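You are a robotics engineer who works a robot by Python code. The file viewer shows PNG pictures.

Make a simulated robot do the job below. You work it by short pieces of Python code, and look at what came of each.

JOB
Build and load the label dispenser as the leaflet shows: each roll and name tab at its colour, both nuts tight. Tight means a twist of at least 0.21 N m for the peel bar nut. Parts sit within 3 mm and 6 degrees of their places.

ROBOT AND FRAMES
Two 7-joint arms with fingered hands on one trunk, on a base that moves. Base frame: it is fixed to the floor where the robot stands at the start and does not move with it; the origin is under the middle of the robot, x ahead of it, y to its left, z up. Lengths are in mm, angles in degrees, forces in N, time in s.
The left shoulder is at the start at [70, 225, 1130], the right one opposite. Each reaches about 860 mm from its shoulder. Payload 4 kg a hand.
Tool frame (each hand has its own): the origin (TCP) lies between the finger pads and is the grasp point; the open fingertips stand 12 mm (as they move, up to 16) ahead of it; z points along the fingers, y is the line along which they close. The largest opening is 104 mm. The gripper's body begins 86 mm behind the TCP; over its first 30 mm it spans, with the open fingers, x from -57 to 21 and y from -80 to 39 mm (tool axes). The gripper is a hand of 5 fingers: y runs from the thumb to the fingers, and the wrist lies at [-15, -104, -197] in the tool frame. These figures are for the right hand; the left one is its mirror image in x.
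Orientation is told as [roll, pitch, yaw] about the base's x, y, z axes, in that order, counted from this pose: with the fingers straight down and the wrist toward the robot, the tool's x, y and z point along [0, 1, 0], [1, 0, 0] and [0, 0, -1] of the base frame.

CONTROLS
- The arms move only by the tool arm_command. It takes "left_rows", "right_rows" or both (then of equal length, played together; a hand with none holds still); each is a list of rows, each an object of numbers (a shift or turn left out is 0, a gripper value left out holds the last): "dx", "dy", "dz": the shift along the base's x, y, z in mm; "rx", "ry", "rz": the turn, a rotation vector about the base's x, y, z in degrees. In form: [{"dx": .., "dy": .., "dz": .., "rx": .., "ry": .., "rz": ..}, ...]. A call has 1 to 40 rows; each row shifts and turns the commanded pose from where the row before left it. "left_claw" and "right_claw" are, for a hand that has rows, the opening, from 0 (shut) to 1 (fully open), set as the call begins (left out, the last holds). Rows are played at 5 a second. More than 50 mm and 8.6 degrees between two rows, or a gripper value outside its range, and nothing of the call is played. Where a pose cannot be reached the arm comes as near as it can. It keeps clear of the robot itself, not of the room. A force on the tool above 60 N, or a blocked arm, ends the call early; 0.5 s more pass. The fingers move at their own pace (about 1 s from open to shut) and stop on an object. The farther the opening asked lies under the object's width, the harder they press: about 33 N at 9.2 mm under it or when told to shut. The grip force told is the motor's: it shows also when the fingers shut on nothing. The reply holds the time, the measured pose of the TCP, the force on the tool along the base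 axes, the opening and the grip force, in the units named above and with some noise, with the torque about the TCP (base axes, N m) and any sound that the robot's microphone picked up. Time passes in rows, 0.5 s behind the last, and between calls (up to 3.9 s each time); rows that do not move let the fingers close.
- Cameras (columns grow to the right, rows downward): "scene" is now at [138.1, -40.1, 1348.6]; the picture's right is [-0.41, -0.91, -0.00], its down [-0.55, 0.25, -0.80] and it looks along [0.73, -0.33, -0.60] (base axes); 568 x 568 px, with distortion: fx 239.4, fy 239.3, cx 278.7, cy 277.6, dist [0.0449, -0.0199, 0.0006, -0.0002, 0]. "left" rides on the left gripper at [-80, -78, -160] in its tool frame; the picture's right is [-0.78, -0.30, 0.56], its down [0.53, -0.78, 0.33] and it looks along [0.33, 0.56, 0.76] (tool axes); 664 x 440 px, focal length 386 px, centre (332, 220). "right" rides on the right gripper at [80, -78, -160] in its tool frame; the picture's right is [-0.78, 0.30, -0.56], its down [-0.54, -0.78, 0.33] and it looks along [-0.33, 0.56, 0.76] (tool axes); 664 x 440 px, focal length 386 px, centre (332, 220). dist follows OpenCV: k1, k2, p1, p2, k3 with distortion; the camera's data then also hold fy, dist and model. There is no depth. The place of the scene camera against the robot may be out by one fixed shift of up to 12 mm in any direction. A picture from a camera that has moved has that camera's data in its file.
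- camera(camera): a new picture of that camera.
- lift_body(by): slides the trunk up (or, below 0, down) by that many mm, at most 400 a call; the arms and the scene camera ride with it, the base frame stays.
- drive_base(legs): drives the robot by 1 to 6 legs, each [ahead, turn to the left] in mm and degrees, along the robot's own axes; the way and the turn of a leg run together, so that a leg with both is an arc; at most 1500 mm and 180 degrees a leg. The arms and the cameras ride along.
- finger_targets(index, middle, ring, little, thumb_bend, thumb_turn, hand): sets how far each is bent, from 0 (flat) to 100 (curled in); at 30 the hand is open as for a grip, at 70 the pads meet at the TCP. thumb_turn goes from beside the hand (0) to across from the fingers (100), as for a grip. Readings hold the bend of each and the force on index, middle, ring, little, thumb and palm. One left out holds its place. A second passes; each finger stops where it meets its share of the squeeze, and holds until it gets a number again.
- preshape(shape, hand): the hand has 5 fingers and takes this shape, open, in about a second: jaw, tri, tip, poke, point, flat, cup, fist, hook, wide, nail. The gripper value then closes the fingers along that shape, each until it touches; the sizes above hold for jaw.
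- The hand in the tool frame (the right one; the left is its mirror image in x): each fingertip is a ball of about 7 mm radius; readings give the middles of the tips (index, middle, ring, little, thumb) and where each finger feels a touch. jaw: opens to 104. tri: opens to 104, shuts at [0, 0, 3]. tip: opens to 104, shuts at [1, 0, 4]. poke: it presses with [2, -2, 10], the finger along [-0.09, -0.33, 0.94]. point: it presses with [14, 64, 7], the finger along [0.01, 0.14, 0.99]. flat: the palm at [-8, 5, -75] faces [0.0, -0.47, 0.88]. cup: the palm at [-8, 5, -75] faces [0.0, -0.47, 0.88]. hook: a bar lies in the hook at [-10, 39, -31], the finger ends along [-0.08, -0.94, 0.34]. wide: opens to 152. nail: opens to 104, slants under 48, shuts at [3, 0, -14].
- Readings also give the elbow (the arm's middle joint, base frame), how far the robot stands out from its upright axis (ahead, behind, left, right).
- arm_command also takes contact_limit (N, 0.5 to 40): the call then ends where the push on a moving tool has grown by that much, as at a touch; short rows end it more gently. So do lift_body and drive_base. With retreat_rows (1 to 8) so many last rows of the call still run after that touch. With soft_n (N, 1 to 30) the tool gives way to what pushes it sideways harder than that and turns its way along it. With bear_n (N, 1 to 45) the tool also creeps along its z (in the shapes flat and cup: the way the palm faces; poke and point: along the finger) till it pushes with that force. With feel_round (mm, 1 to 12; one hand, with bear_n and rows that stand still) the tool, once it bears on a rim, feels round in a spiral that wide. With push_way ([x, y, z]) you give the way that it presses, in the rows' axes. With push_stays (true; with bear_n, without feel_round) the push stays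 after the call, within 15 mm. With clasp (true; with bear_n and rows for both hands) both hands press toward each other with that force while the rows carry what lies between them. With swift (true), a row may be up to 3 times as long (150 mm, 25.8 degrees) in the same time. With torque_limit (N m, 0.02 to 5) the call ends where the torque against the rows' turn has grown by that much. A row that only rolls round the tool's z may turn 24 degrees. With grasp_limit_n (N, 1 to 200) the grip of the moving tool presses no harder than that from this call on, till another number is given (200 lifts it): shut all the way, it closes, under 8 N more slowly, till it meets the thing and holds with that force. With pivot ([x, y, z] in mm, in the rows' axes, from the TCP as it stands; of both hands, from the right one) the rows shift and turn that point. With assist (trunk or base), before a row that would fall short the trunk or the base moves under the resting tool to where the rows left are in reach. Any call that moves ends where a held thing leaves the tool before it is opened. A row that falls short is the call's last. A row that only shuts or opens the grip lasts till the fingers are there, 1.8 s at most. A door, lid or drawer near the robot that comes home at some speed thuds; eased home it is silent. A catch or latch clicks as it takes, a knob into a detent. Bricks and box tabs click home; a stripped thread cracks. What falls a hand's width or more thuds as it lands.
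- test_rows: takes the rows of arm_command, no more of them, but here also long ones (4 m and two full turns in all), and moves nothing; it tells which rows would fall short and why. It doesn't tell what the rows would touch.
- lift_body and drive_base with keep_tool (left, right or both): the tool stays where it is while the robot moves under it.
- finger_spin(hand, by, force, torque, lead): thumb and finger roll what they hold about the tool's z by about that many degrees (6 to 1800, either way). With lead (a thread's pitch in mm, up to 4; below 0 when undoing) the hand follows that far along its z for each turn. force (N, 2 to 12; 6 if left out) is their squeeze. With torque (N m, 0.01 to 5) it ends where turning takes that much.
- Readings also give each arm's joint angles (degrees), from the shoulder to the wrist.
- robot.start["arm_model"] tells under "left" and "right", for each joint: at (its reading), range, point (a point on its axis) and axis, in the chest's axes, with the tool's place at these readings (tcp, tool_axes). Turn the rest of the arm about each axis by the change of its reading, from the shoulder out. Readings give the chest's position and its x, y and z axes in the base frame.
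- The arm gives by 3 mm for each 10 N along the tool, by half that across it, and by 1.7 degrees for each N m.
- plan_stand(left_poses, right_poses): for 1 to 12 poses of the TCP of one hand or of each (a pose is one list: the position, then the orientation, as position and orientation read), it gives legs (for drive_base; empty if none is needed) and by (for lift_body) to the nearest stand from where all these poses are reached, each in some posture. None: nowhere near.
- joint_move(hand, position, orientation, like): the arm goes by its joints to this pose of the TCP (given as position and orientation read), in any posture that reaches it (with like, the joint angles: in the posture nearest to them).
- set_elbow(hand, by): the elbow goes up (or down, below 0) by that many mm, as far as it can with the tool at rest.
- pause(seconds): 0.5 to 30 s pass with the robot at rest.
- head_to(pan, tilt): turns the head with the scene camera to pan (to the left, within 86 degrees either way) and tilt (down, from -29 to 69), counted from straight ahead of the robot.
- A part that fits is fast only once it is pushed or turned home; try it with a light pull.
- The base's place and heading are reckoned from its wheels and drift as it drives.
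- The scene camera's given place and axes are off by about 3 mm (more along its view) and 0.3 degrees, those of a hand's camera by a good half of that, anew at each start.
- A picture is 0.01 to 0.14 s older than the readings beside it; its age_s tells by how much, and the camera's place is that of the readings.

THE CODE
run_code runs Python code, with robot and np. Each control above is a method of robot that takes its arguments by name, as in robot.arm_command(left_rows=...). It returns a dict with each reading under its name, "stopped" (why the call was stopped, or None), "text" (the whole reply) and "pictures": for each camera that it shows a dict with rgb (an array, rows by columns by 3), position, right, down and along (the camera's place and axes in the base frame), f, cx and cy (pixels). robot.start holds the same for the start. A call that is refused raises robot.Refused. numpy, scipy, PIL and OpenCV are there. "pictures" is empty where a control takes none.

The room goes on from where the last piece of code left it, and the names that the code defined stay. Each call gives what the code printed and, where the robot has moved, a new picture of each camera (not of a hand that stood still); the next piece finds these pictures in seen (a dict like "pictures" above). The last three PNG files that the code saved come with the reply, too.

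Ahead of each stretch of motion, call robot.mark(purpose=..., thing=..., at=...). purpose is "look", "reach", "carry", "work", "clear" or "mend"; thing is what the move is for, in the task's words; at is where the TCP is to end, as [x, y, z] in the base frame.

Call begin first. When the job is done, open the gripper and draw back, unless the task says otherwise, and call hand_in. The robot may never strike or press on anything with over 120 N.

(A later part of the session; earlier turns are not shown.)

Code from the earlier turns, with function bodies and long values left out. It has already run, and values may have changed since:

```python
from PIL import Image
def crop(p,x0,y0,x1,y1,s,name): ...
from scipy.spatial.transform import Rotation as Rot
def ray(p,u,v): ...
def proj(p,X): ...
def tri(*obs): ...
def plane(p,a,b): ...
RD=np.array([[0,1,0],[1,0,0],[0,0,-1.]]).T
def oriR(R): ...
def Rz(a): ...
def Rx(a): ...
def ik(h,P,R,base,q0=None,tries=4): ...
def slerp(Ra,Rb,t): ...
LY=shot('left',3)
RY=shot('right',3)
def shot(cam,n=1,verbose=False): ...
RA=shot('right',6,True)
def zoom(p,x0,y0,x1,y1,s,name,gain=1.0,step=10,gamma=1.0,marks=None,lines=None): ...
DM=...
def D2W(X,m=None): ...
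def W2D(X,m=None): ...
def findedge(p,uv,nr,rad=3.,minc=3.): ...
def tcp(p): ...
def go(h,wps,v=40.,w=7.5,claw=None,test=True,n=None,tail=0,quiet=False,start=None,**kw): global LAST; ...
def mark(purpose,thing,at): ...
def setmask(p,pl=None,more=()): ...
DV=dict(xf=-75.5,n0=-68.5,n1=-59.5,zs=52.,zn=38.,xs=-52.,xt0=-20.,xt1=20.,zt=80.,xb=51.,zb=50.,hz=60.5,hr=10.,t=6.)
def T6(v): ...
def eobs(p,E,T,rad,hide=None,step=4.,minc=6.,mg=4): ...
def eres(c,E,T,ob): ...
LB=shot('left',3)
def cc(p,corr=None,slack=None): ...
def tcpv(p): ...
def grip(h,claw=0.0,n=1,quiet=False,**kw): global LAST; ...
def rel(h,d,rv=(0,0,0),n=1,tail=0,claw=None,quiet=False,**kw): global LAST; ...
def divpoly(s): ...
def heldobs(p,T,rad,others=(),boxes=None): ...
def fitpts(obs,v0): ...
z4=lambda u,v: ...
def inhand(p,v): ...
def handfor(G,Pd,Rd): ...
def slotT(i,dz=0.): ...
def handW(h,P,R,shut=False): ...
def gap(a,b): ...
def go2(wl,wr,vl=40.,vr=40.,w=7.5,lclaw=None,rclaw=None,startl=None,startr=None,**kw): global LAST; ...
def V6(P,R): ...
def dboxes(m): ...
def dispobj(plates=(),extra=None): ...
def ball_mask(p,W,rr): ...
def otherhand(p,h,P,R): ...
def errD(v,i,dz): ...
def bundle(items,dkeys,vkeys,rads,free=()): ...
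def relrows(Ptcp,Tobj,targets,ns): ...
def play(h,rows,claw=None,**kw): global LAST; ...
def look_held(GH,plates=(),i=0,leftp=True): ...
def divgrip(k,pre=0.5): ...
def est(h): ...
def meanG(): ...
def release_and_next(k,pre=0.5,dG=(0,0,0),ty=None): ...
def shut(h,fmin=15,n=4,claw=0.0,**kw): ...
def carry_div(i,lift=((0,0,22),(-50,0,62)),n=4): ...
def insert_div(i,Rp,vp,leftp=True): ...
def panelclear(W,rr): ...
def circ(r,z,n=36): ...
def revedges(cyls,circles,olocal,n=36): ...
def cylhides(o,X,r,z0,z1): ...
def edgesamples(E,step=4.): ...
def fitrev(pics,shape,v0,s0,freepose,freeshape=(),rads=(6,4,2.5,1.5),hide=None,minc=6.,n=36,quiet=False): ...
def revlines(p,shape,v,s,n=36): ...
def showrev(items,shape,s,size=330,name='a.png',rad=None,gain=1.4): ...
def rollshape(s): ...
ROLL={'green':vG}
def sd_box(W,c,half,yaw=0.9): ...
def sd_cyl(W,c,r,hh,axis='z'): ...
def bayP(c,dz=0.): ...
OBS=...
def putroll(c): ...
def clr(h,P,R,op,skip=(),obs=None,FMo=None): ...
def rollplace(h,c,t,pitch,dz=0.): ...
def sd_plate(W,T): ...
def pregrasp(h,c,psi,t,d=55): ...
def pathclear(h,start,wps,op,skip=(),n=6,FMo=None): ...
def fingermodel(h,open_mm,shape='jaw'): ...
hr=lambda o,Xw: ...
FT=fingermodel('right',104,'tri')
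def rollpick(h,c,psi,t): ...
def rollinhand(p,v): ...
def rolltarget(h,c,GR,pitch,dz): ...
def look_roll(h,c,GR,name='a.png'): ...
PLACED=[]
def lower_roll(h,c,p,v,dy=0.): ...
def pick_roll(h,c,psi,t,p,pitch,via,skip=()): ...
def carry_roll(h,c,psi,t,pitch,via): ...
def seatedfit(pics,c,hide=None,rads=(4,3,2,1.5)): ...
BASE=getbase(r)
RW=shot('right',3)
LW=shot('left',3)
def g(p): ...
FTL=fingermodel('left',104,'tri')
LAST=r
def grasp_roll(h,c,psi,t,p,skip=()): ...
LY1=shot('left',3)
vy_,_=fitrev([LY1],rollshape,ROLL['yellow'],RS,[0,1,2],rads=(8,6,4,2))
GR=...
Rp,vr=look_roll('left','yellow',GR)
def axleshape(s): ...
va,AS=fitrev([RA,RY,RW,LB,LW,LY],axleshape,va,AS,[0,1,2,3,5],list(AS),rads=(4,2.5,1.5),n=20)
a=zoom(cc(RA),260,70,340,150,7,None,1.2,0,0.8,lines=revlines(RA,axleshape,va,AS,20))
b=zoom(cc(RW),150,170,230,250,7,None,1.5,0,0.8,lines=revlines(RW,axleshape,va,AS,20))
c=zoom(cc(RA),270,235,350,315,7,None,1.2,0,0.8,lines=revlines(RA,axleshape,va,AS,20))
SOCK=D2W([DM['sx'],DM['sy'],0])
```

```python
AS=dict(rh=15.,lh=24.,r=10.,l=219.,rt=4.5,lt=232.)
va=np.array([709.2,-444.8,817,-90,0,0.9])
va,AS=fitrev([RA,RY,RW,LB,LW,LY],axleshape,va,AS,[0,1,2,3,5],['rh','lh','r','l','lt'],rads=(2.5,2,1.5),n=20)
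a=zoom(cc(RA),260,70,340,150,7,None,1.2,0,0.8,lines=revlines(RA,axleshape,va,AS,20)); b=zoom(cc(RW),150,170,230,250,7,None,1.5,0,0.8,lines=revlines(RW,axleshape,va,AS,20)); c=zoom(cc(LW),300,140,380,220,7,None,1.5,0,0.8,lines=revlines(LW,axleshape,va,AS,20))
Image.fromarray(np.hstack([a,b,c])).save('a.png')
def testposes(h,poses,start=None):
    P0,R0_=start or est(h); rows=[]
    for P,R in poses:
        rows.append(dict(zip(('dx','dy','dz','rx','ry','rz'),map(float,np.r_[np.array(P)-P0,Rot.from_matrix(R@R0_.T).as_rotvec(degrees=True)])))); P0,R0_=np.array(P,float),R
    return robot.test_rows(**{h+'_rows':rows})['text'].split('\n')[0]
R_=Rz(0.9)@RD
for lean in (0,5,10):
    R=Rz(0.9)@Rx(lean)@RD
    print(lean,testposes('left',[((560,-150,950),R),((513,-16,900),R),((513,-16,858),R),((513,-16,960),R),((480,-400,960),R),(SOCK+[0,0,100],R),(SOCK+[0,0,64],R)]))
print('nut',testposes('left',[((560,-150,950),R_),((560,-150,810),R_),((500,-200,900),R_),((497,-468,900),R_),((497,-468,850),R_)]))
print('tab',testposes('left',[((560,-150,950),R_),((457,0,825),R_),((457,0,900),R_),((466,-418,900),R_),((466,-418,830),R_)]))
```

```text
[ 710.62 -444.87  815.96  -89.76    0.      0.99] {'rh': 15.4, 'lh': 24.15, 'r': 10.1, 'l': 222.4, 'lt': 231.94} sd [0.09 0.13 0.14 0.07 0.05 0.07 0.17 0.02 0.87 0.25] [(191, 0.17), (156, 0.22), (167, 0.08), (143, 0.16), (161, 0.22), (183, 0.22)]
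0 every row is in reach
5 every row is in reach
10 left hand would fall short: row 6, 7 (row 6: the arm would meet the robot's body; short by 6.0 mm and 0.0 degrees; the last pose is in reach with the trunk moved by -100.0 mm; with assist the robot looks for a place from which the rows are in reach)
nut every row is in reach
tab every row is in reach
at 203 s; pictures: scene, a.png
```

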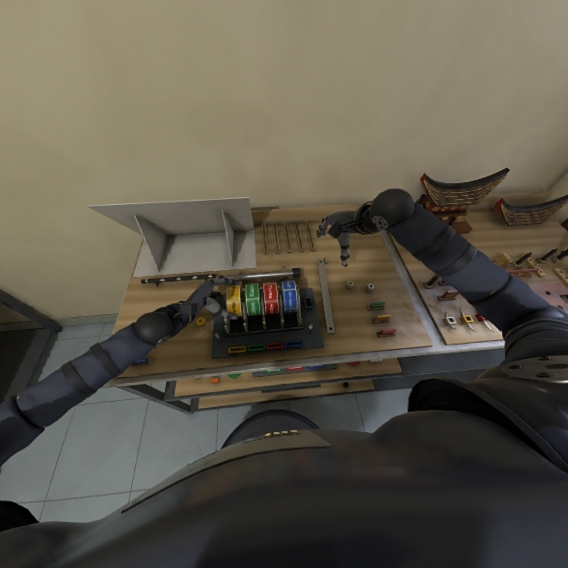

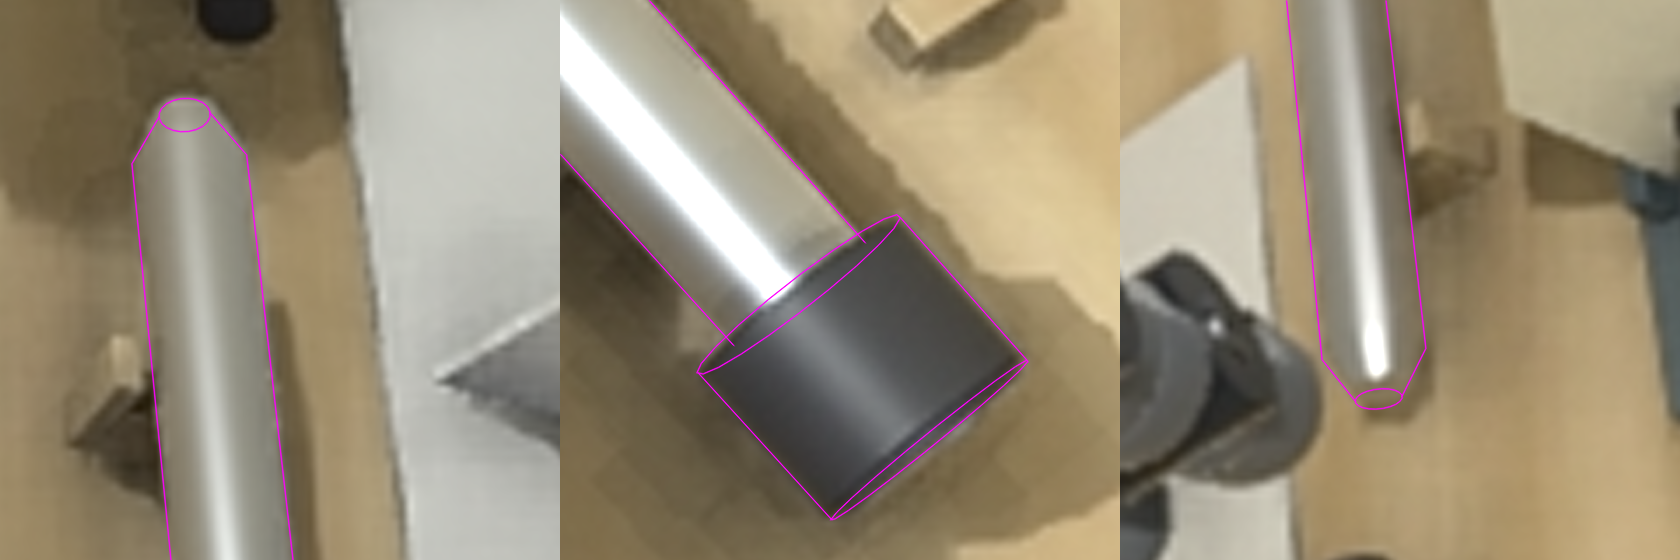

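```python
P0,R0_=est('left')
Rs_=Rz(0.9)@Rx(5)@RD; Ps_=np.array([513.4,-16.2,858.])
wl=[(P0-R0_[:,2]*62,R0_),(Ps_+[10,-50,70],slerp(R0_,Rs_,0.8)),(Ps_+[0,0,50],Rs_)]
Ta=T6(va); Gax=Ta[0]+Ta[1][:,2]*68+[0,0,-0.5]; Rax=Rz(1.0)@RD
sr=est('right'); wr=[(Gax+[-10,-50,120],Rax),(Gax+[0,0,45],Rax)]
OBS.pop('axle'); OBS['axle']=lambda W:np.minimum(sd_cyl(W,(708.5,-330,816),10,117,'y'),sd_cyl(W,(710.8,-457,816),15,12,'y'))
F45=fingermodel('right',45,'tri')
print(pathclear('left',wl[0],wl[1:],104,FMo=FTL),pathclear('right',sr,wr,104,FMo=FT),pathclear('right',wr[-1],[(Gax,Rax)],45,skip=('table',),FMo=F45))
mark('clear','yellow roll',wl[0][0])
r=grip('left',1.0,n=2,quiet=True)
mark('reach','axle',Gax)
r=go2(wl,wr,vl=[22,40,25],vr=[35,20],rclaw=0.42,startl=(P0,R0_),startr=sr)
RX1=shot('right',3); LS1=shot('left',3); print(r['right_fingertips'])
```

```text
(44.4, 'postL', 24, 0, np.float64(0.17)) (6.3, 'blue', 24, 1, np.float64(0.67)) (12.9, 'axle', 0, 0, np.float64(0.83))
t=210.3 stopped=None base=[111.3, -342.1, 9.4] chest=[112.6, -345.1, 1279.9]
 left: P=[513.0, -14.3, 908.2] o=[4.8, 0.1, 0.7] F=[-0.5, 0.8, 0.2] M=[0.02, -0.03, 0.0] w=103.1 gf=0.0 ff=[0.1, 0.0, 0.0, 0.0, 0.1, 0.0] q=[39.4, 67.5, -68.9, 125.8, 25.1, -61.4, 59.7]
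 right: P=[709.7, -375.7, 860.0] o=[-0.1, 0.5, 1.1] F=[-0.1, 0.2, -0.1] M=[0.03, 0.0, -0.02] w=43.6 gf=0.0 ff=[0.0, 0.1, 0.0, 0.0, 0.1, 0.1] q=[30.5, 19.2, -43.0, 91.3, 6.5, -77.2, 49.9]
[[8.0, 29.2, 4.1], [-8.6, 29.0, 3.9], [-25.1, -6.5, -56.0], [-37.5, -8.8, -62.5], [-0.1, -29.5, 3.4]]
at 210 s; pictures: scene, right, left
```

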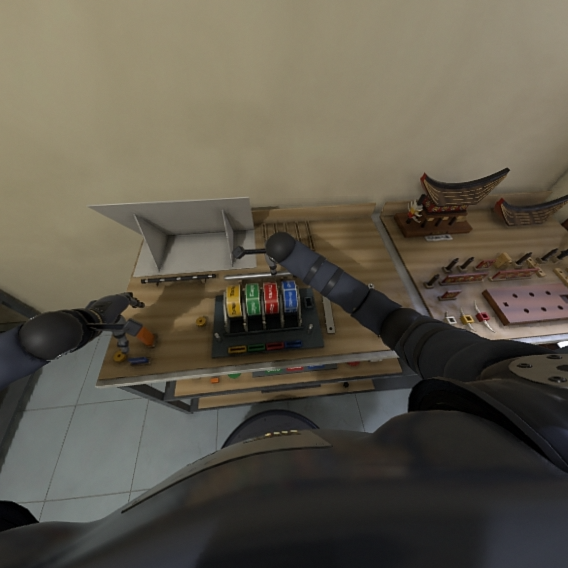

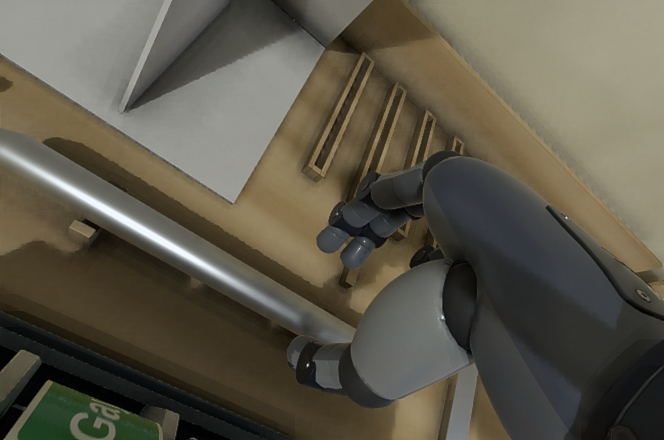

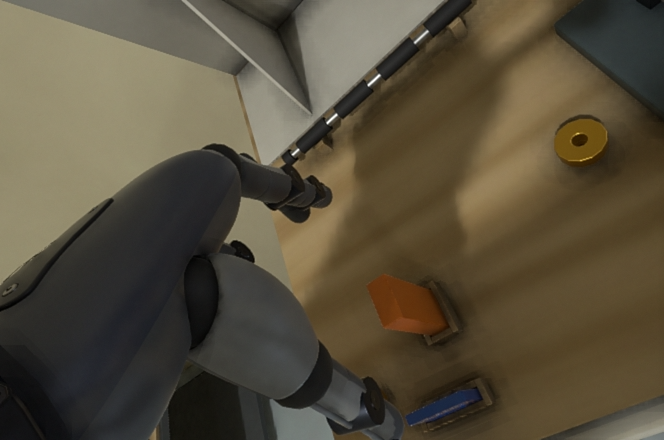

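```python
MID=[(316,238),(330,218),(340,202),(356,196),(372,170),(425,165),(430,152),(445,150),(480,158),(555,203),(664,283),(664,440),(520,440),(472,352),(430,385),(380,408),(345,396),(300,386),(286,360),(290,340),(310,335),(350,343),(358,308),(385,278),(410,262),(420,235),(385,240),(365,266),(345,268),(338,252),(322,253)]
setmask(RX1,MID)
def shaftshape(s): return [(s['r'],20,s['r'],s['l'])],[]
v_,_=fitrev([RX1],shaftshape,va,AS,[0,2],rads=(5,3,2))
st=tcp(RX1); Tg=T6(v_); G=Tg[0]+Tg[1][:,2]*68; G[2]=0.5*(G[2]+816)-0.5; print(G,Gax,st[0])
r=go('right',[(G+[0,0,14],Rax),(G,Rax)],v=[16,8],start=st)
r=shut('right',24,4,grasp_limit_n=200)
mark('carry','axle',D2W([0,-107-20,60.8]))
r=rel('right',[0,0,25],n=3,tail=3)
RX2=shot('right',3)
```

```text
[ 710.1  -444.87  816.17  -89.76    0.      0.99] {} sd [0.21 0.55] [(110, 0.13)]
[ 708.92 -376.88  815.73] [ 709.44 -376.88  815.74] [ 709.92 -376.45  860.7 ]
t=211.6 stopped=None base=[111.3, -342.1, 9.4] chest=[112.3, -345.2, 1280.8]
 right: P=[708.4, -377.2, 816.7] o=[-0.1, -0.2, 1.1] F=[0.4, 0.2, 0.0] M=[-0.03, 0.03, 0.01] w=43.6 gf=0.1 ff=[0.0, 0.0, 0.0, 0.0, 0.0, 0.0] q=[28.4, 18.7, -45.0, 85.5, 3.7, -69.8, 52.2]
  true [ 709.71 -378.43  814.03] [-0.17 -0.22  1.09] err [ 0.78 -1.55 -1.7 ]
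t=215.2 stopped=None base=[111.3, -342.1, 9.4] chest=[112.7, -345.2, 1280.8]
 right: P=[708.7, -378.8, 814.3] o=[-0.2, -0.2, 1.1] F=[0.0, 0.7, -1.0] M=[-0.06, 0.01, -0.01] w=3.1 gf=33.0 ff=[9.1, 2.0, 0.1, 0.0, 9.0, 0.1] q=[28.4, 18.6, -45.0, 85.4, 3.7, -69.8, 52.2]
  tips [[6.6, 3.8, 1.7], [-9.3, 1.0, 0.3], [-24.4, -3.5, -64.8], [-36.8, -4.5, -69.6], [-0.6, -0.7, 0.3]]
   left_mean force : [0.36, 0.24, -0.27]
   right_mean force : [0.02, -0.1, -0.19]
   right_touch : [[8.0, 12.0, -18.4], [-10.3, 14.5, -14.9], None, None, [1.3, -5.8, -20.6]]
Traceback (most recent call last):
  File "code100", line 8, in <module>
    r=shut('right',24,4,grasp_limit_n=200)
  File "code60", line 7, in shut
    if r[h+'_finger forces'][4]<fmin: raise RuntimeError('no grip')
                                      ^^^^^^^^^^^^^^^^^^^^^^^^^^^^^
RuntimeError: no grip
at 215 s; pictures: scene, right
```

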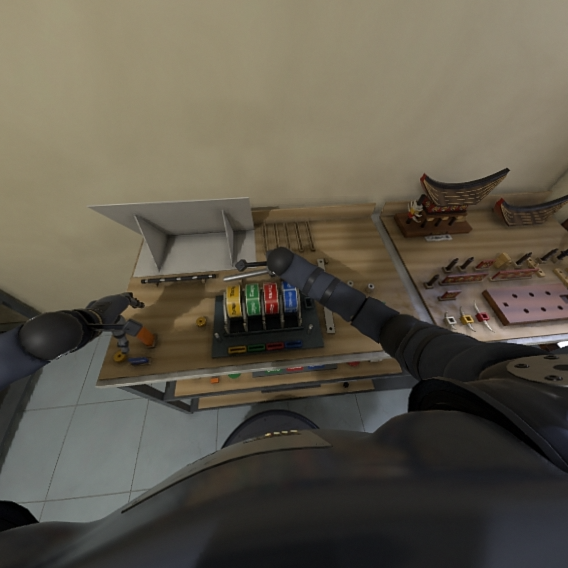

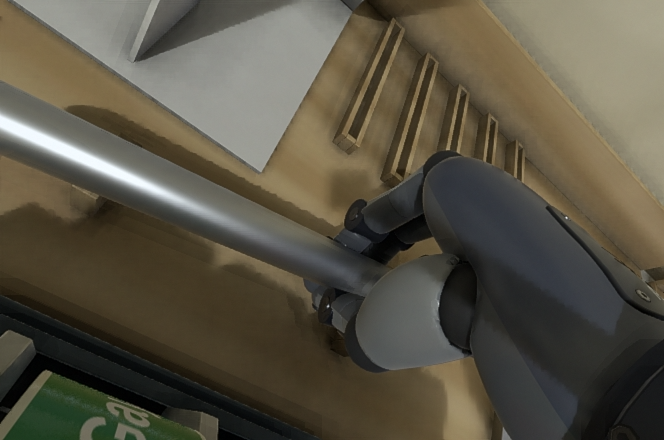

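```python
RX2=shot('right',3); S5=shot('scene',4)
SH2=[(303,285),(318,275),(330,236),(345,228),(346,205),(365,198),(425,165),(430,152),(445,150),(480,158),(555,203),(664,283),(664,440),(520,440),(472,352),(430,362),(385,376),(355,368),(340,335),(318,322)]
setmask(RX2,SH2)
def axle_from_lines(p,l1,l2,r=10.1):
    """axis from the two silhouette lines"""
    c=cc(p); o,n1=plane(c,*l1); _,n2=plane(c,*l2); mid=(np.array(l1[0])+l1[1]+np.array(l2[0])+l2[1])/4; dm=ray(c,*mid)[1]
    n1*=np.sign(n1@dm); n2*=np.sign(n2@dm); d=np.cross(n1,n2); d/=np.linalg.norm(d); d*=np.sign(d[1])
    X=np.linalg.solve(np.array([n1,n2,d]),[r,r,0])+o; return X,d
X,d=axle_from_lines(RX2,((0,82),(330,238)),((0,156),(310,279)))
P,R=tcp(RX2); Xc=X+d*((P-X)@d); print(Xc,d,R.T@(Xc-P))
def axleV(Xc,d,s):
    x=np.cross(d,[0,0,1.]); x/=np.linalg.norm(x); return V6(Xc-d*s,np.array([x,np.cross(d,x),d]).T)
vx=axleV(Xc,d,67)
def shaftshape(s): return [(s['r'],60,s['r'],s['l'])],[]
vx,_=fitrev([RX2],shaftshape,vx,AS,[0,2,3,5],rads=(4,3,2))
T=T6(vx); print('head',T[0]-T[1][:,2]*12,'tip',T[0]+T[1][:,2]*232)
crop(S5,205,240,335,320,9,'a.png'); zoom(cc(RX2),0,40,440,400,2.4,'b.png',1.5,0,0.8,lines=revlines(RX2,shaftshape,vx,AS))
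```

```text
[ 716.24 -377.61  833.26] [-0.21  0.98  0.05] [  0.08   6.17 -18.97]
[ 726.99 -443.01  833.6   -87.55    0.     11.37] {} sd [0.71 1.36 0.5  0.26] [(75, 0.11)]
head [ 729.35 -454.77  833.09] tip [ 681.31 -215.77  843.53]
at 215 s; pictures: a.png, b.png
```

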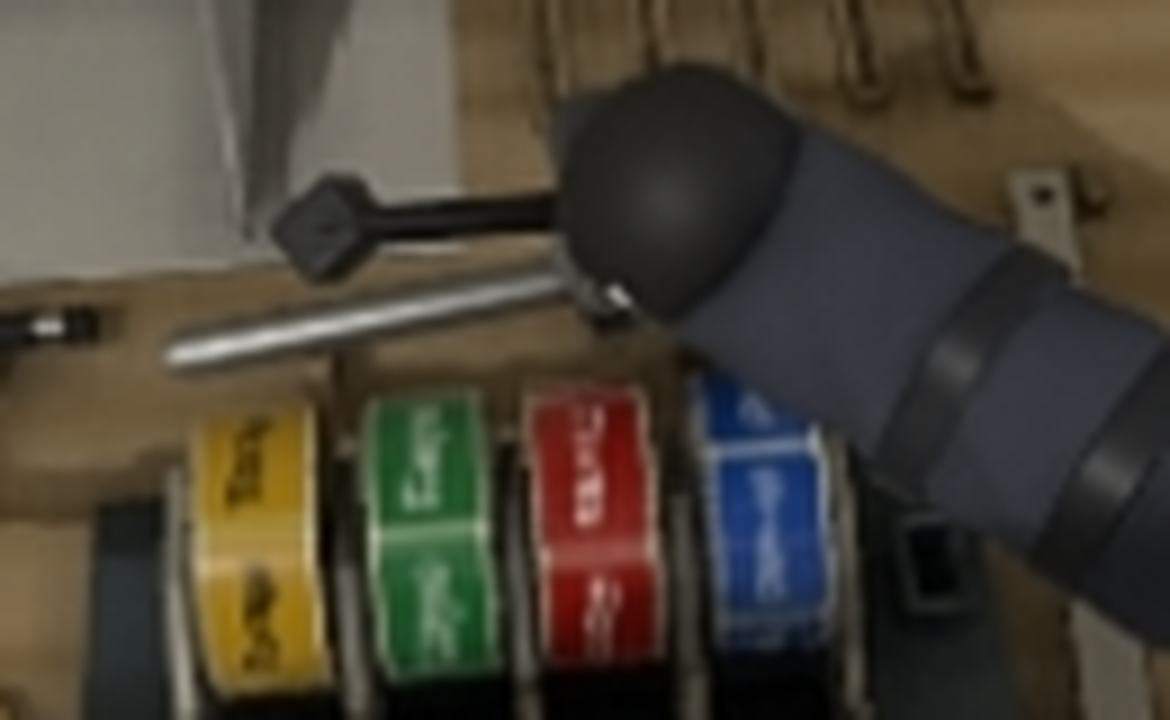

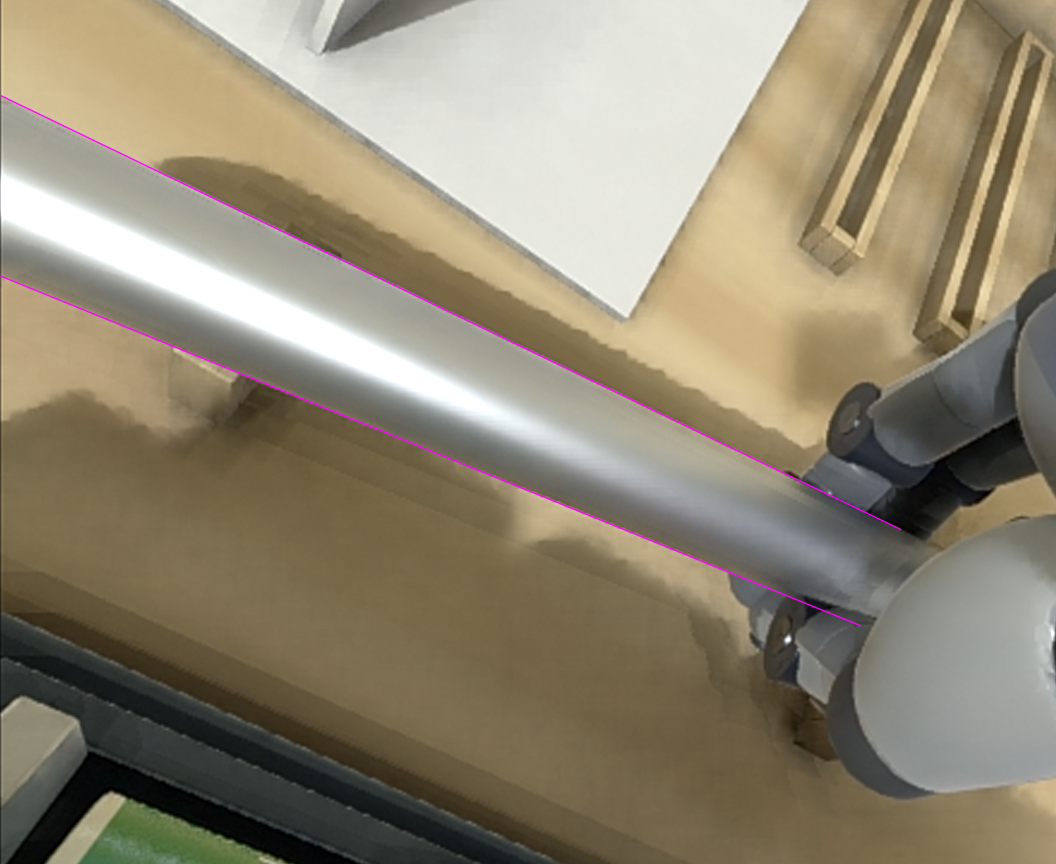

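```python
def axinhand(p,v,use=tcp):
    P,R=use(p); T=T6(v); return R.T@(T[0]-P),R.T@T[1][:,2]
GA=axinhand(RX2,vx); print(GA)
HOLE=lambda y:D2W([(DM['f1']+DM['b0'])/2-(DV['xf']+DV['xb'])/2,y,DV['hz']-DV['z0']])
def axtarget(GA,ytip,R0_):
    want=Rz(DM['yaw'])@np.array([0,1.,0]); a=R0_@GA[1]; ax=np.cross(a,want); ang=np.arcsin(np.linalg.norm(ax))
    R=Rot.from_rotvec(ax/np.linalg.norm(ax)*ang).as_matrix()@R0_
    return HOLE(ytip-232)-R@GA[0],R
P0,R0_=est('right'); Pi,Ri=axtarget(GA,-107.3-20,R0_); print(Pi,oriR(Ri))
wps=[(P0+[0,-15,28],slerp(R0_,Ri,0.6)),((692,-590,862),Ri),((640,Pi[1]-12,856),Ri),(Pi+[0,-3,0],Ri),(Pi,Ri)]
def heldclear(start,wps,pts,rr,skip=()):
    F=np.c_[pts,rr]; return pathclear('right',start,wps,0,skip=skip,FMo=F,n=10)
ss=np.arange(-12,232,10.); AXP=GA[0]+ss[:,None]*GA[1]
print(heldclear((P0,R0_),wps,AXP,np.where(ss<0,15,10),skip=('axle','red_')),pathclear('right',(P0,R0_),wps,0,skip=('axle','table'),FMo=fingermodel('right',5,'tri')))
mark('carry','axle',Pi)
r=go('right',wps,v=[14,36,30,22,10],start=(P0,R0_),tail=3)
RX3=shot('right',3); S6=shot('scene',4); setmask(RX3,SH2)
P,R=tcp(RX3); vx3=axleV(P+R@GA[0],R@GA[1],0)
vx3,_=fitrev([RX3],shaftshape,vx3,AS,[0,2,3,5],rads=(8,6,4,3,2))
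def axerr(v):
    T=T6(v); d=Rz(-DM['yaw'])@T[1][:,2]; tip=W2D(T[0]+T[1][:,2]*232); hd=W2D(T[0]); h0=W2D(HOLE(0))
    print('tip',tip-[h0[0],0,h0[2]],'head',hd-[h0[0],0,h0[2]],'tilt x,z',np.degrees(d[[0,2]]))
axerr(vx3); print(r['right_fingertips'])
crop(S6,265,255,425,345,8,'a.png')
```

```text
(array([-65.51,  15.72, -18.9 ]), array([ 0.98, -0.18, -0.05]))
[ 588.5  -631.26  845.44] [-2.79 -0.47 -9.38]
(14.0, 'pl4', 24, 4, np.float64(1.0)) (13.5, 'sp', 0, 3, np.float64(0.67))
t=219.1 stopped=None base=[111.3, -342.1, 9.4] chest=[112.4, -345.6, 1280.8]
 right: P=[587.8, -629.9, 846.9] o=[-2.4, -0.5, -9.6] F=[0.4, 0.0, -1.7] M=[-0.05, 0.01, 0.03] w=2.3 gf=33.0 ff=[11.1, 7.1, 3.0, 0.1, 14.5, 0.1] q=[-7.3, 56.8, -21.9, 118.9, 12.3, -65.6, 63.2]
  true [ 586.63 -632.36  846.13] [-2.53 -0.56 -9.61] err [-1.87 -1.09  0.69]
   right_touch [[10.0, 12.1, -18.3], [-10.6, 13.9, -16.3], [-29.6, 3.6, -40.3], None, [1.6, -6.1, -20.2]]
[ 599.73 -698.66  851.84  -85.29    0.      3.09] {} sd [0.79 1.49 0.55 0.3 ] [(74, 0.11)]
tip [  -2.39 -129.56    3.24] head [   6.4  -360.61  -15.79] tilt x,z [-2.17  4.7 ]
[[7.9, 4.0, 2.6], [-9.6, -2.7, -1.5], [-25.4, -4.0, -65.3], [-36.8, -4.5, -69.6], [-0.6, -0.7, 0.3]]
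at 219 s; pictures: scene, right, a.png
```

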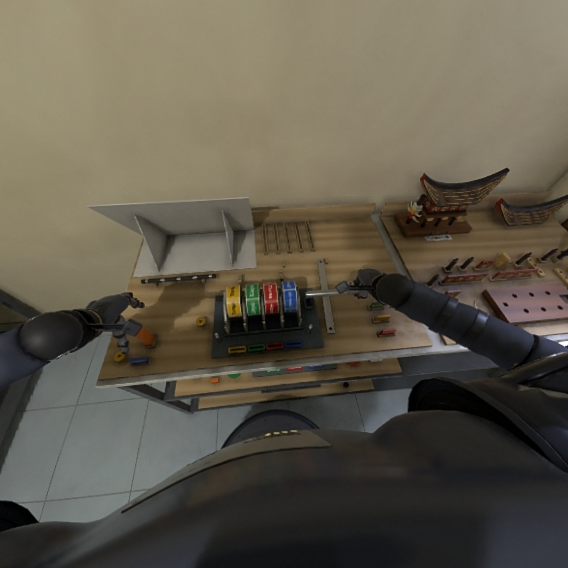

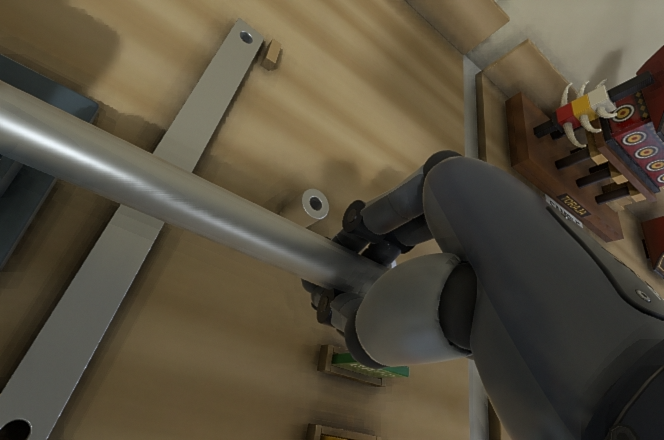

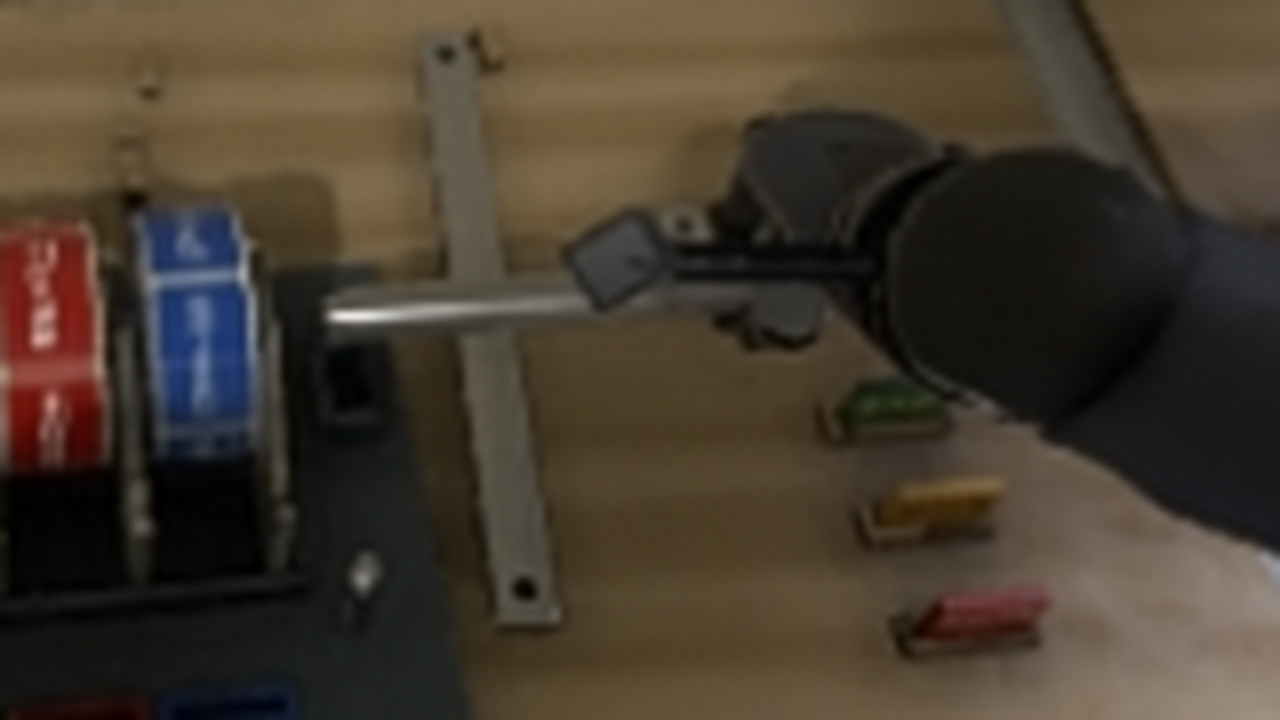

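```python
def edgepts(p,a,b,us,rad=4):
    a,b=np.array(a,float),np.array(b,float); t=(b-a)/np.linalg.norm(b-a); nr=np.tile([-t[1],t[0]],(len(us),1))
    uv=np.array([a+(b-a)*(u-a[0])/(b[0]-a[0]) for u in us]); off,ok=findedge(p,uv,nr,rad,4.)
    return uv+nr*off[:,None],ok,off
us=np.arange(8,300,14.)
for p in (RX2,RX3):
    for nm,l in (('up',((0,81),(330,239))),('lo',((0,156),(310,279.5)))):
        pts,ok,off=edgepts(p,*l,us); print(nm,np.where(ok,off,np.nan).round(1))
a=zoom(cc(RX2),0,70,340,300,3.5,None,1.6,0,0.8); b=zoom(cc(RX3),0,70,340,300,3.5,None,1.6,0,0.8); Image.fromarray(np.vstack([a,b])).save('a.png')
```

```text
up [-0.9 -1.1 -0.7 -1.  -1.5 -1.4 -1.1 -1.2 -1.1 -1.  -0.9 -0.9 -0.8 -0.7 -0.8 -0.6 -0.7 -0.4 -0.5 -0.3 -0.4]
lo [-1.2 -1.2 -1.3 -0.8 -0.7 -0.3 -0.3  0.   0.2  0.3  0.4  0.5  0.6  0.2  0.4  0.5  0.5  0.7  0.8  1.   1. ]
up [-0.9 -0.9 -0.8 -0.5 -0.7 -0.5 -0.7 -0.3 -0.3 -0.3 -0.2  0.1  0.3 -0.2  0.1  0.2  0.3  0.4  0.3  0.6  0.5]
lo [-1.4 -1.2 -1.  -0.9 -1.  -2.5 -2.4 -0.1 -0.5 -0.   0.1  0.3  0.7 -1.6 -1.4 -1.2 -0.9 -0.9 -0.7 -0.7 -0.9]
at 219 s; pictures: a.png
```

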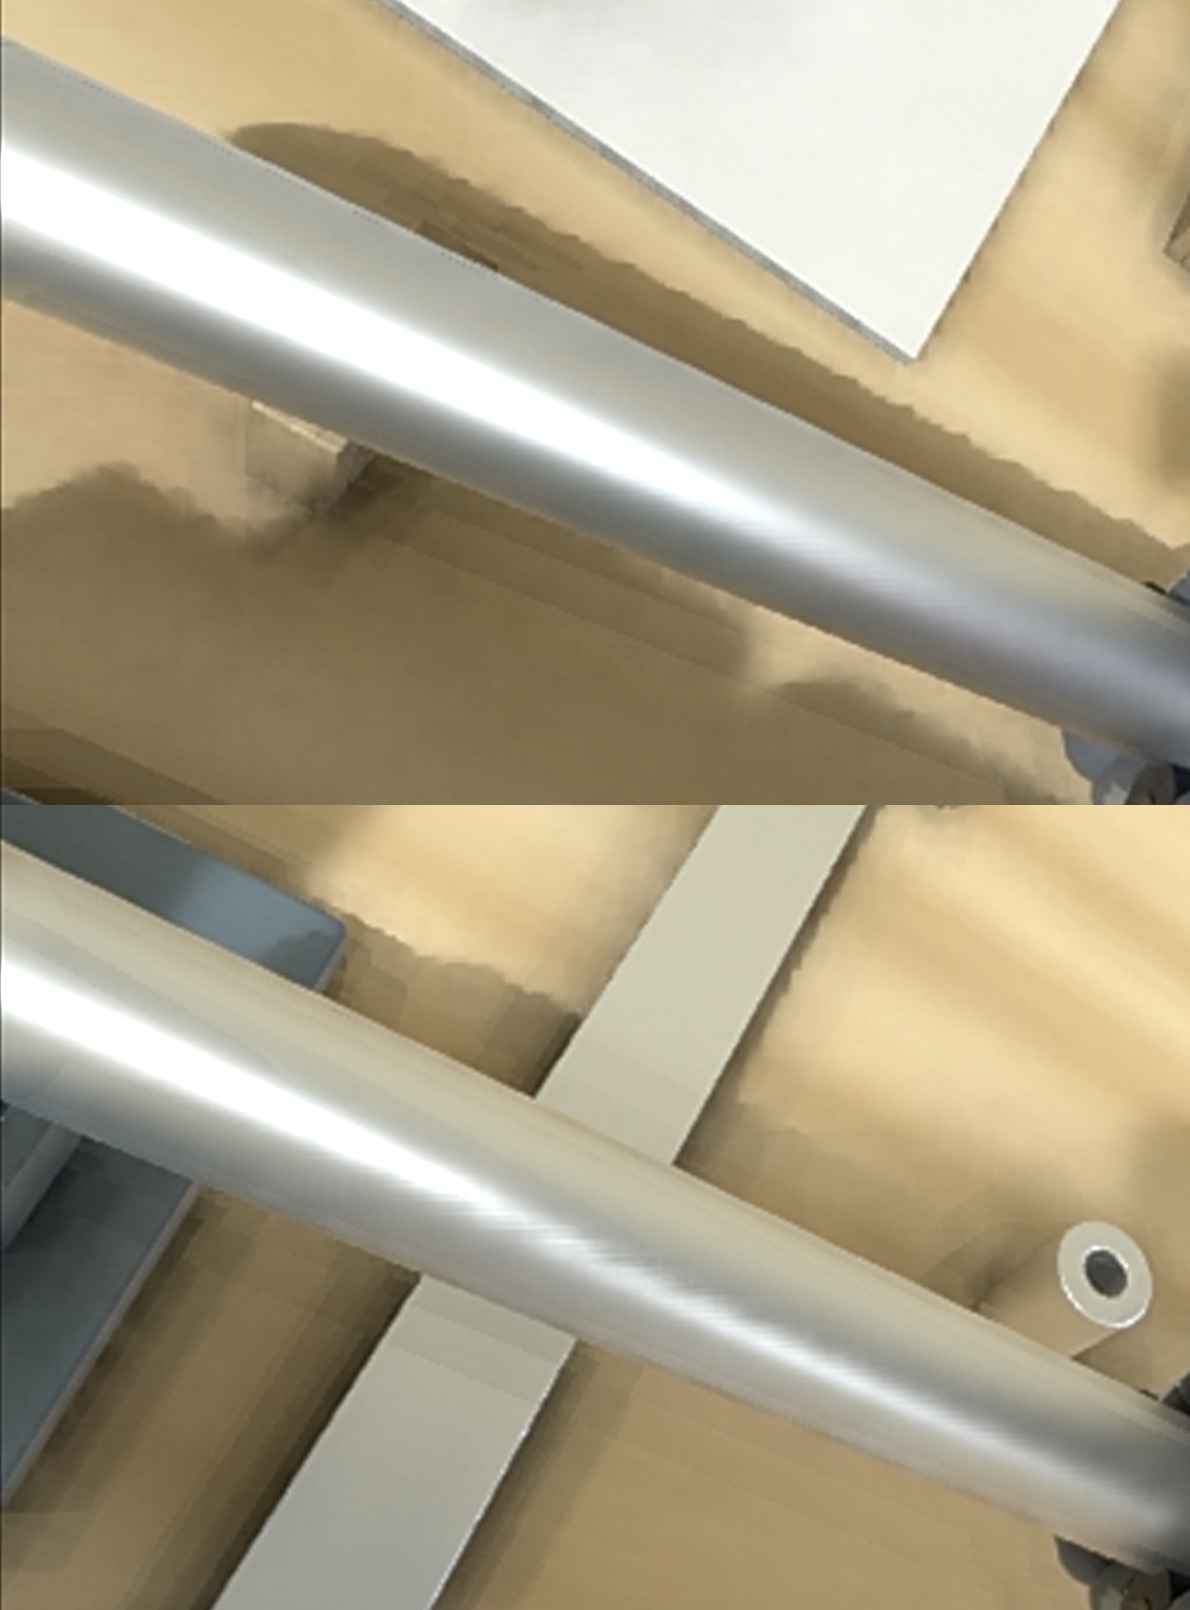

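```python
import inspect
S0=shot('scene',6); RX4=shot('right',6)
from PIL import Image
Image.fromarray(np.clip(S0['rgb'],0,255).astype('uint8')).resize((1136,1136),Image.LANCZOS).save('s0.png')
Image.fromarray(np.clip(RX4['rgb'],0,255).astype('uint8')).resize((1328,880),Image.LANCZOS).save('r0.png')
```

```text
at 219 s; pictures: s0.png, r0.png
```

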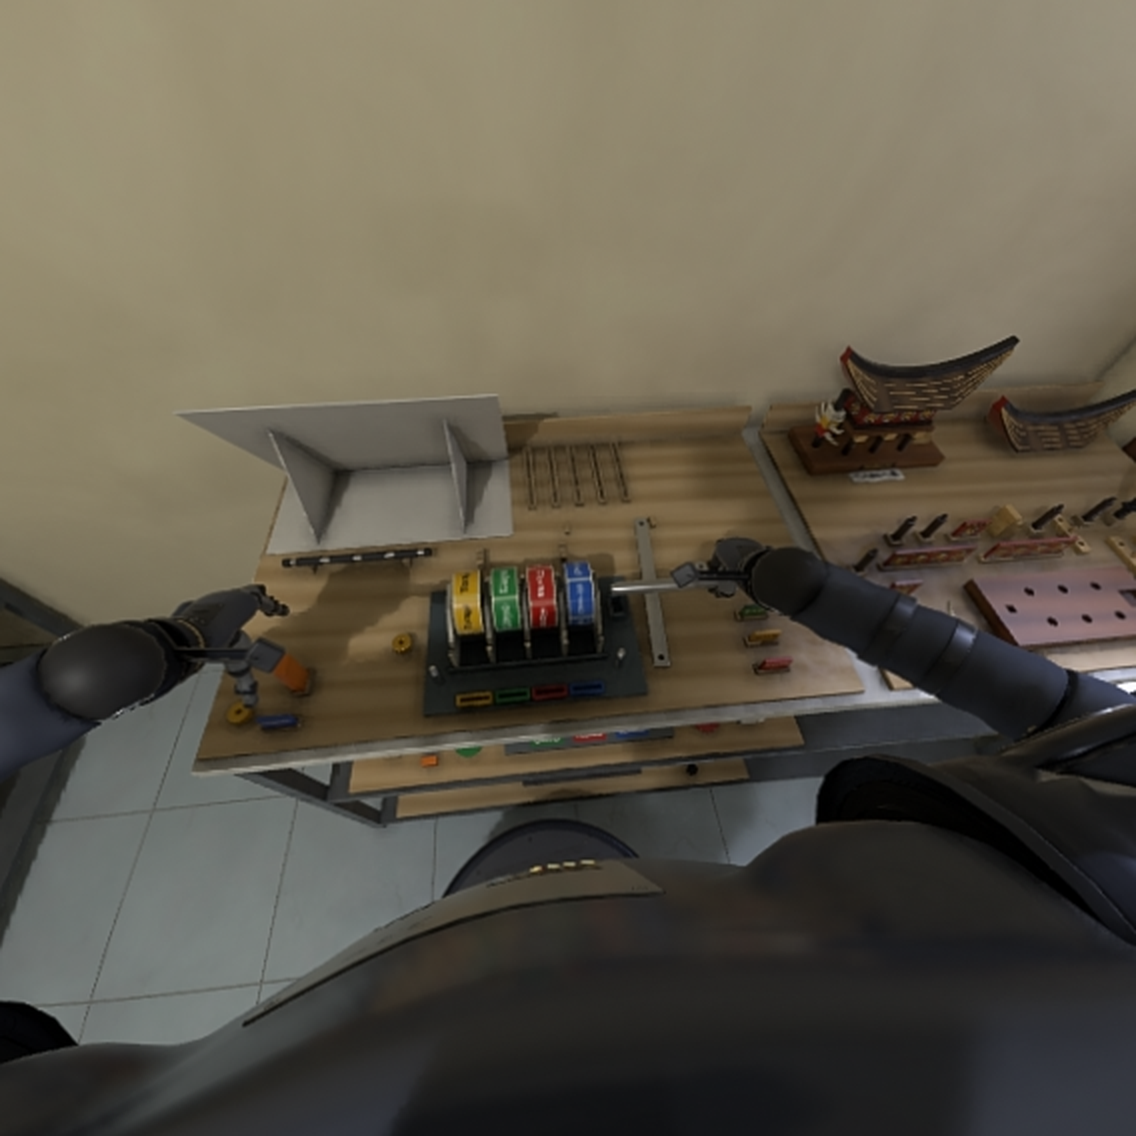

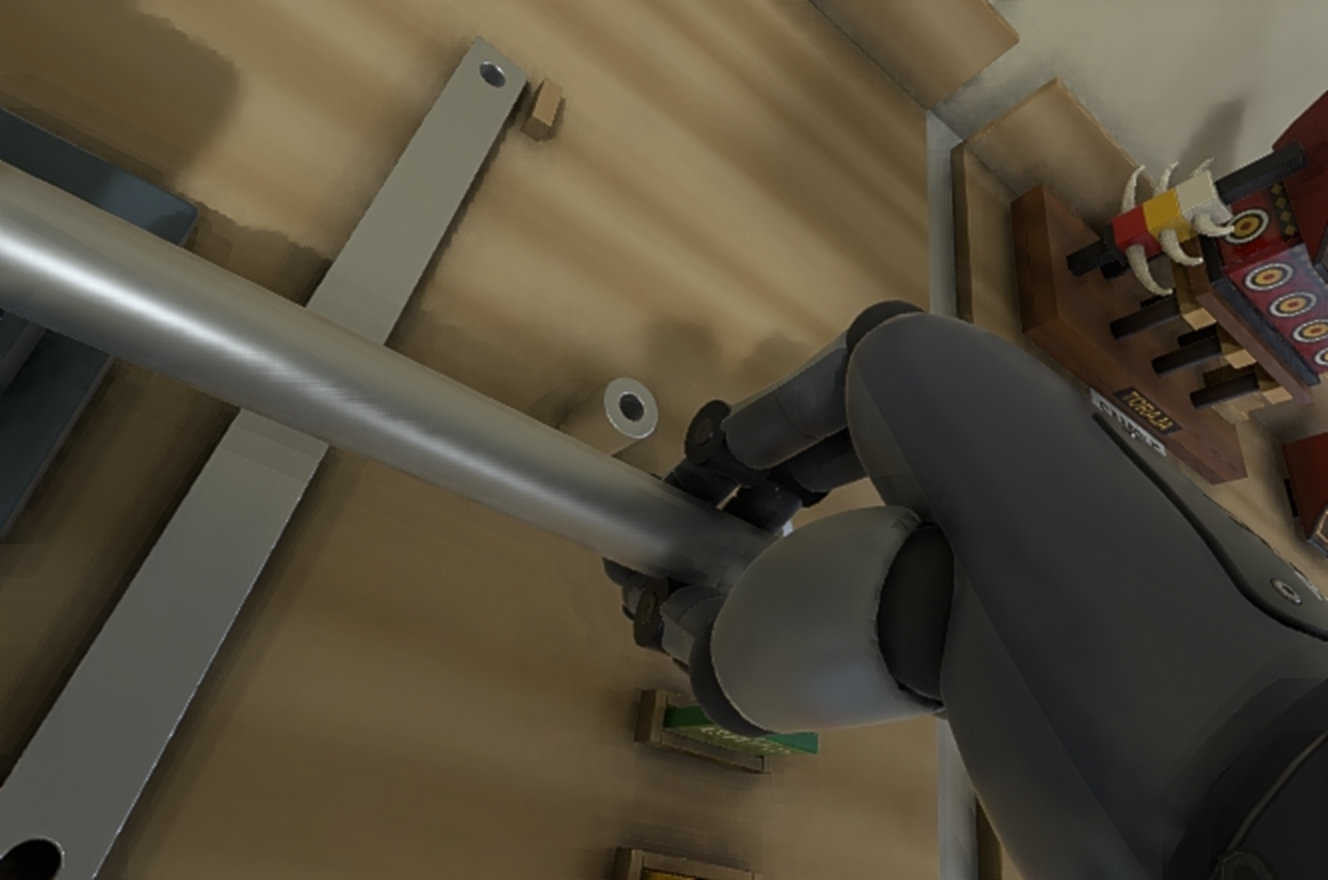

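```python
P,R=tcp(RX4); print(P,oriR(R)); print(GA)
hd=P+R@GA[0]; d=R@GA[1]; vax=axleV(hd,d,0); axerr(vax)
print(W2D(P))
S0=shot('scene',10)
try:
    c=cc(S0)
except Exception as e:
    print(e); c=S0
L=revlines(S0,axleshape,vax,AS)
hl=[np.array([HOLE(y)+Rz(0.91)@np.array([10.85*np.cos(t),0,10.85*np.sin(t)]) for t in np.linspace(0,2*np.pi,30)]) for y in (-107.3,)]
a=zoom(c,280,270,360,320,12,None,1.3,0,0.8)
b=zoom(c,280,270,360,320,12,None,1.3,0,0.8,lines=list(L)+hl)
Image.fromarray(np.vstack([a,b])).save('a.png')
print(LAST['right_ft_force'],LAST['right_moment'],LAST['right_finger forces'])
```

```text
[ 586.63 -632.36  846.13] [-2.53 -0.56 -9.61]
(array([-65.51,  15.72, -18.9 ]), array([ 0.98, -0.18, -0.05]))
tip [  -1.27 -128.47    1.38] head [  -2.2  -360.47    0.42] tilt x,z [0.23 0.24]
[  -5.72 -294.11   39.27]
'scene'
Traceback (most recent call last):
  File "code106", line 10, in <module>
    L=revlines(S0,axleshape,vax,AS)
  File "code70", line 56, in revlines
    T=T6(v); cy,ci=shape(s); return list(revedges(cy,ci,(cc(p)['position']-T[0])@T[1],n)@T[1].T+T[0])
                                                         ~~^^^
  File "code39", line 4, in cc
    h=p['cam']; c=(CORR[h] if corr is None else corr)+(p.get('slack',0) if slack is None else slack)
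                   ~~~~^^^
KeyError: 'scene'
at 219 s; pictures: none, as the robot has not moved
```

```python
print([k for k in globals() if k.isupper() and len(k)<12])
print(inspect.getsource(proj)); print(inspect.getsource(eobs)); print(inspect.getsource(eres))
T=T6(vax); cy,ci=axleshape(AS); L=list(revedges(cy,ci,(S0['position']-T[0])@T[1],36)@T[1].T+T[0])
hl=[np.array([HOLE(y)+Rz(0.91)@np.array([10.85*np.cos(t),0,10.85*np.sin(t)]) for t in np.linspace(0,2*np.pi,30)]) for y in (-107.3,)]
rl=[np.array([HOLE(y)+Rz(0.91)@np.array([45*np.cos(t),0,45*np.sin(t)]) for t in np.linspace(0,np.pi,30)]) for y in (-78-18,-78+18)]
a=zoom(S0,270,270,360,325,12,None,1.3,0,0.8)
b=zoom(S0,270,270,360,325,12,None,1.3,0,0.8,lines=list(L)+hl+rl)
Image.fromarray(np.vstack([a,b])).save('a.png')
print(LAST['right_ft_force'],LAST['right_moment'],LAST['right_finger forces'])
```

```text
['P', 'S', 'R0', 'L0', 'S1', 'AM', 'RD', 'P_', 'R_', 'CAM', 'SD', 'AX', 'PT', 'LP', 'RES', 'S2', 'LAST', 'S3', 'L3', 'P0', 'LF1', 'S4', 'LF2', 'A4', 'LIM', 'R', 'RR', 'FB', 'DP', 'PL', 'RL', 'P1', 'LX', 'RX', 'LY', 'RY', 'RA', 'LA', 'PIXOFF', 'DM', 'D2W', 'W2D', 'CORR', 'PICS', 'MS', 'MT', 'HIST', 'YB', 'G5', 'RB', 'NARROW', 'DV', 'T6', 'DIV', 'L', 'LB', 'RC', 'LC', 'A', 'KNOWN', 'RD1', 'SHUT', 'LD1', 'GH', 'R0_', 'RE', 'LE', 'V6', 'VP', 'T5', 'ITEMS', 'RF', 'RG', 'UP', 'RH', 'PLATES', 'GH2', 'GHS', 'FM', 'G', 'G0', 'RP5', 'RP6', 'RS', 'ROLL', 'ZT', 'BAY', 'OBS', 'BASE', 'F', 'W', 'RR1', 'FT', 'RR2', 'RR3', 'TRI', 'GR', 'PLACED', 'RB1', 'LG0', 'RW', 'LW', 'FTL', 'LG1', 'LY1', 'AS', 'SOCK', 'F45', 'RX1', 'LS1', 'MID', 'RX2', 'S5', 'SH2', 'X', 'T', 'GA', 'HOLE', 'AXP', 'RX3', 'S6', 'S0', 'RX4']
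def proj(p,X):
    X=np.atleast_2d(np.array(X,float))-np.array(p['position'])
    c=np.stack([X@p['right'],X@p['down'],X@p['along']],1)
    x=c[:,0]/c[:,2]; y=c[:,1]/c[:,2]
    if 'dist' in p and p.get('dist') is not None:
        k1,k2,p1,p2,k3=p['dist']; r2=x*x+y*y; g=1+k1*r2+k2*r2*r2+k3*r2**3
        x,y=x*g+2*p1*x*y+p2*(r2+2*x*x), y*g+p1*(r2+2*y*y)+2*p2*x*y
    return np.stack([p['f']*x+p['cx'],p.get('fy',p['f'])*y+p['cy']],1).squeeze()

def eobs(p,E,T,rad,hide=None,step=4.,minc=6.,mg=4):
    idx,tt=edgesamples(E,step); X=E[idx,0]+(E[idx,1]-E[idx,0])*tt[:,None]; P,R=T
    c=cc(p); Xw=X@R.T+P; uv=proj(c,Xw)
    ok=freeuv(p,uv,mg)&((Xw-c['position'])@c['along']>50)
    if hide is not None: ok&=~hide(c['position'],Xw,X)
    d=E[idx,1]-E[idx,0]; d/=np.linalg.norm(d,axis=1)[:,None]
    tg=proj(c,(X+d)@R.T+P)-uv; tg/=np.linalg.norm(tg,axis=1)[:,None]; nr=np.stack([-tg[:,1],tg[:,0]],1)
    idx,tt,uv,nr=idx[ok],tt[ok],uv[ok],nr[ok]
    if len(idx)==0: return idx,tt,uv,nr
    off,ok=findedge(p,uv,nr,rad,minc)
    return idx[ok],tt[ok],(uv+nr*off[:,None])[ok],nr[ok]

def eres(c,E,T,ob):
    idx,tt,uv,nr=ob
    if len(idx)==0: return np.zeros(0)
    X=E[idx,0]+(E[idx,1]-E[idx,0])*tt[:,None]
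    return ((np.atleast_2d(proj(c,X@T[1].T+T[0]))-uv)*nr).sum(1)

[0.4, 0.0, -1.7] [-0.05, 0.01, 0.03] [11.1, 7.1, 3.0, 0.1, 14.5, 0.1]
at 219 s; pictures: a.png
```

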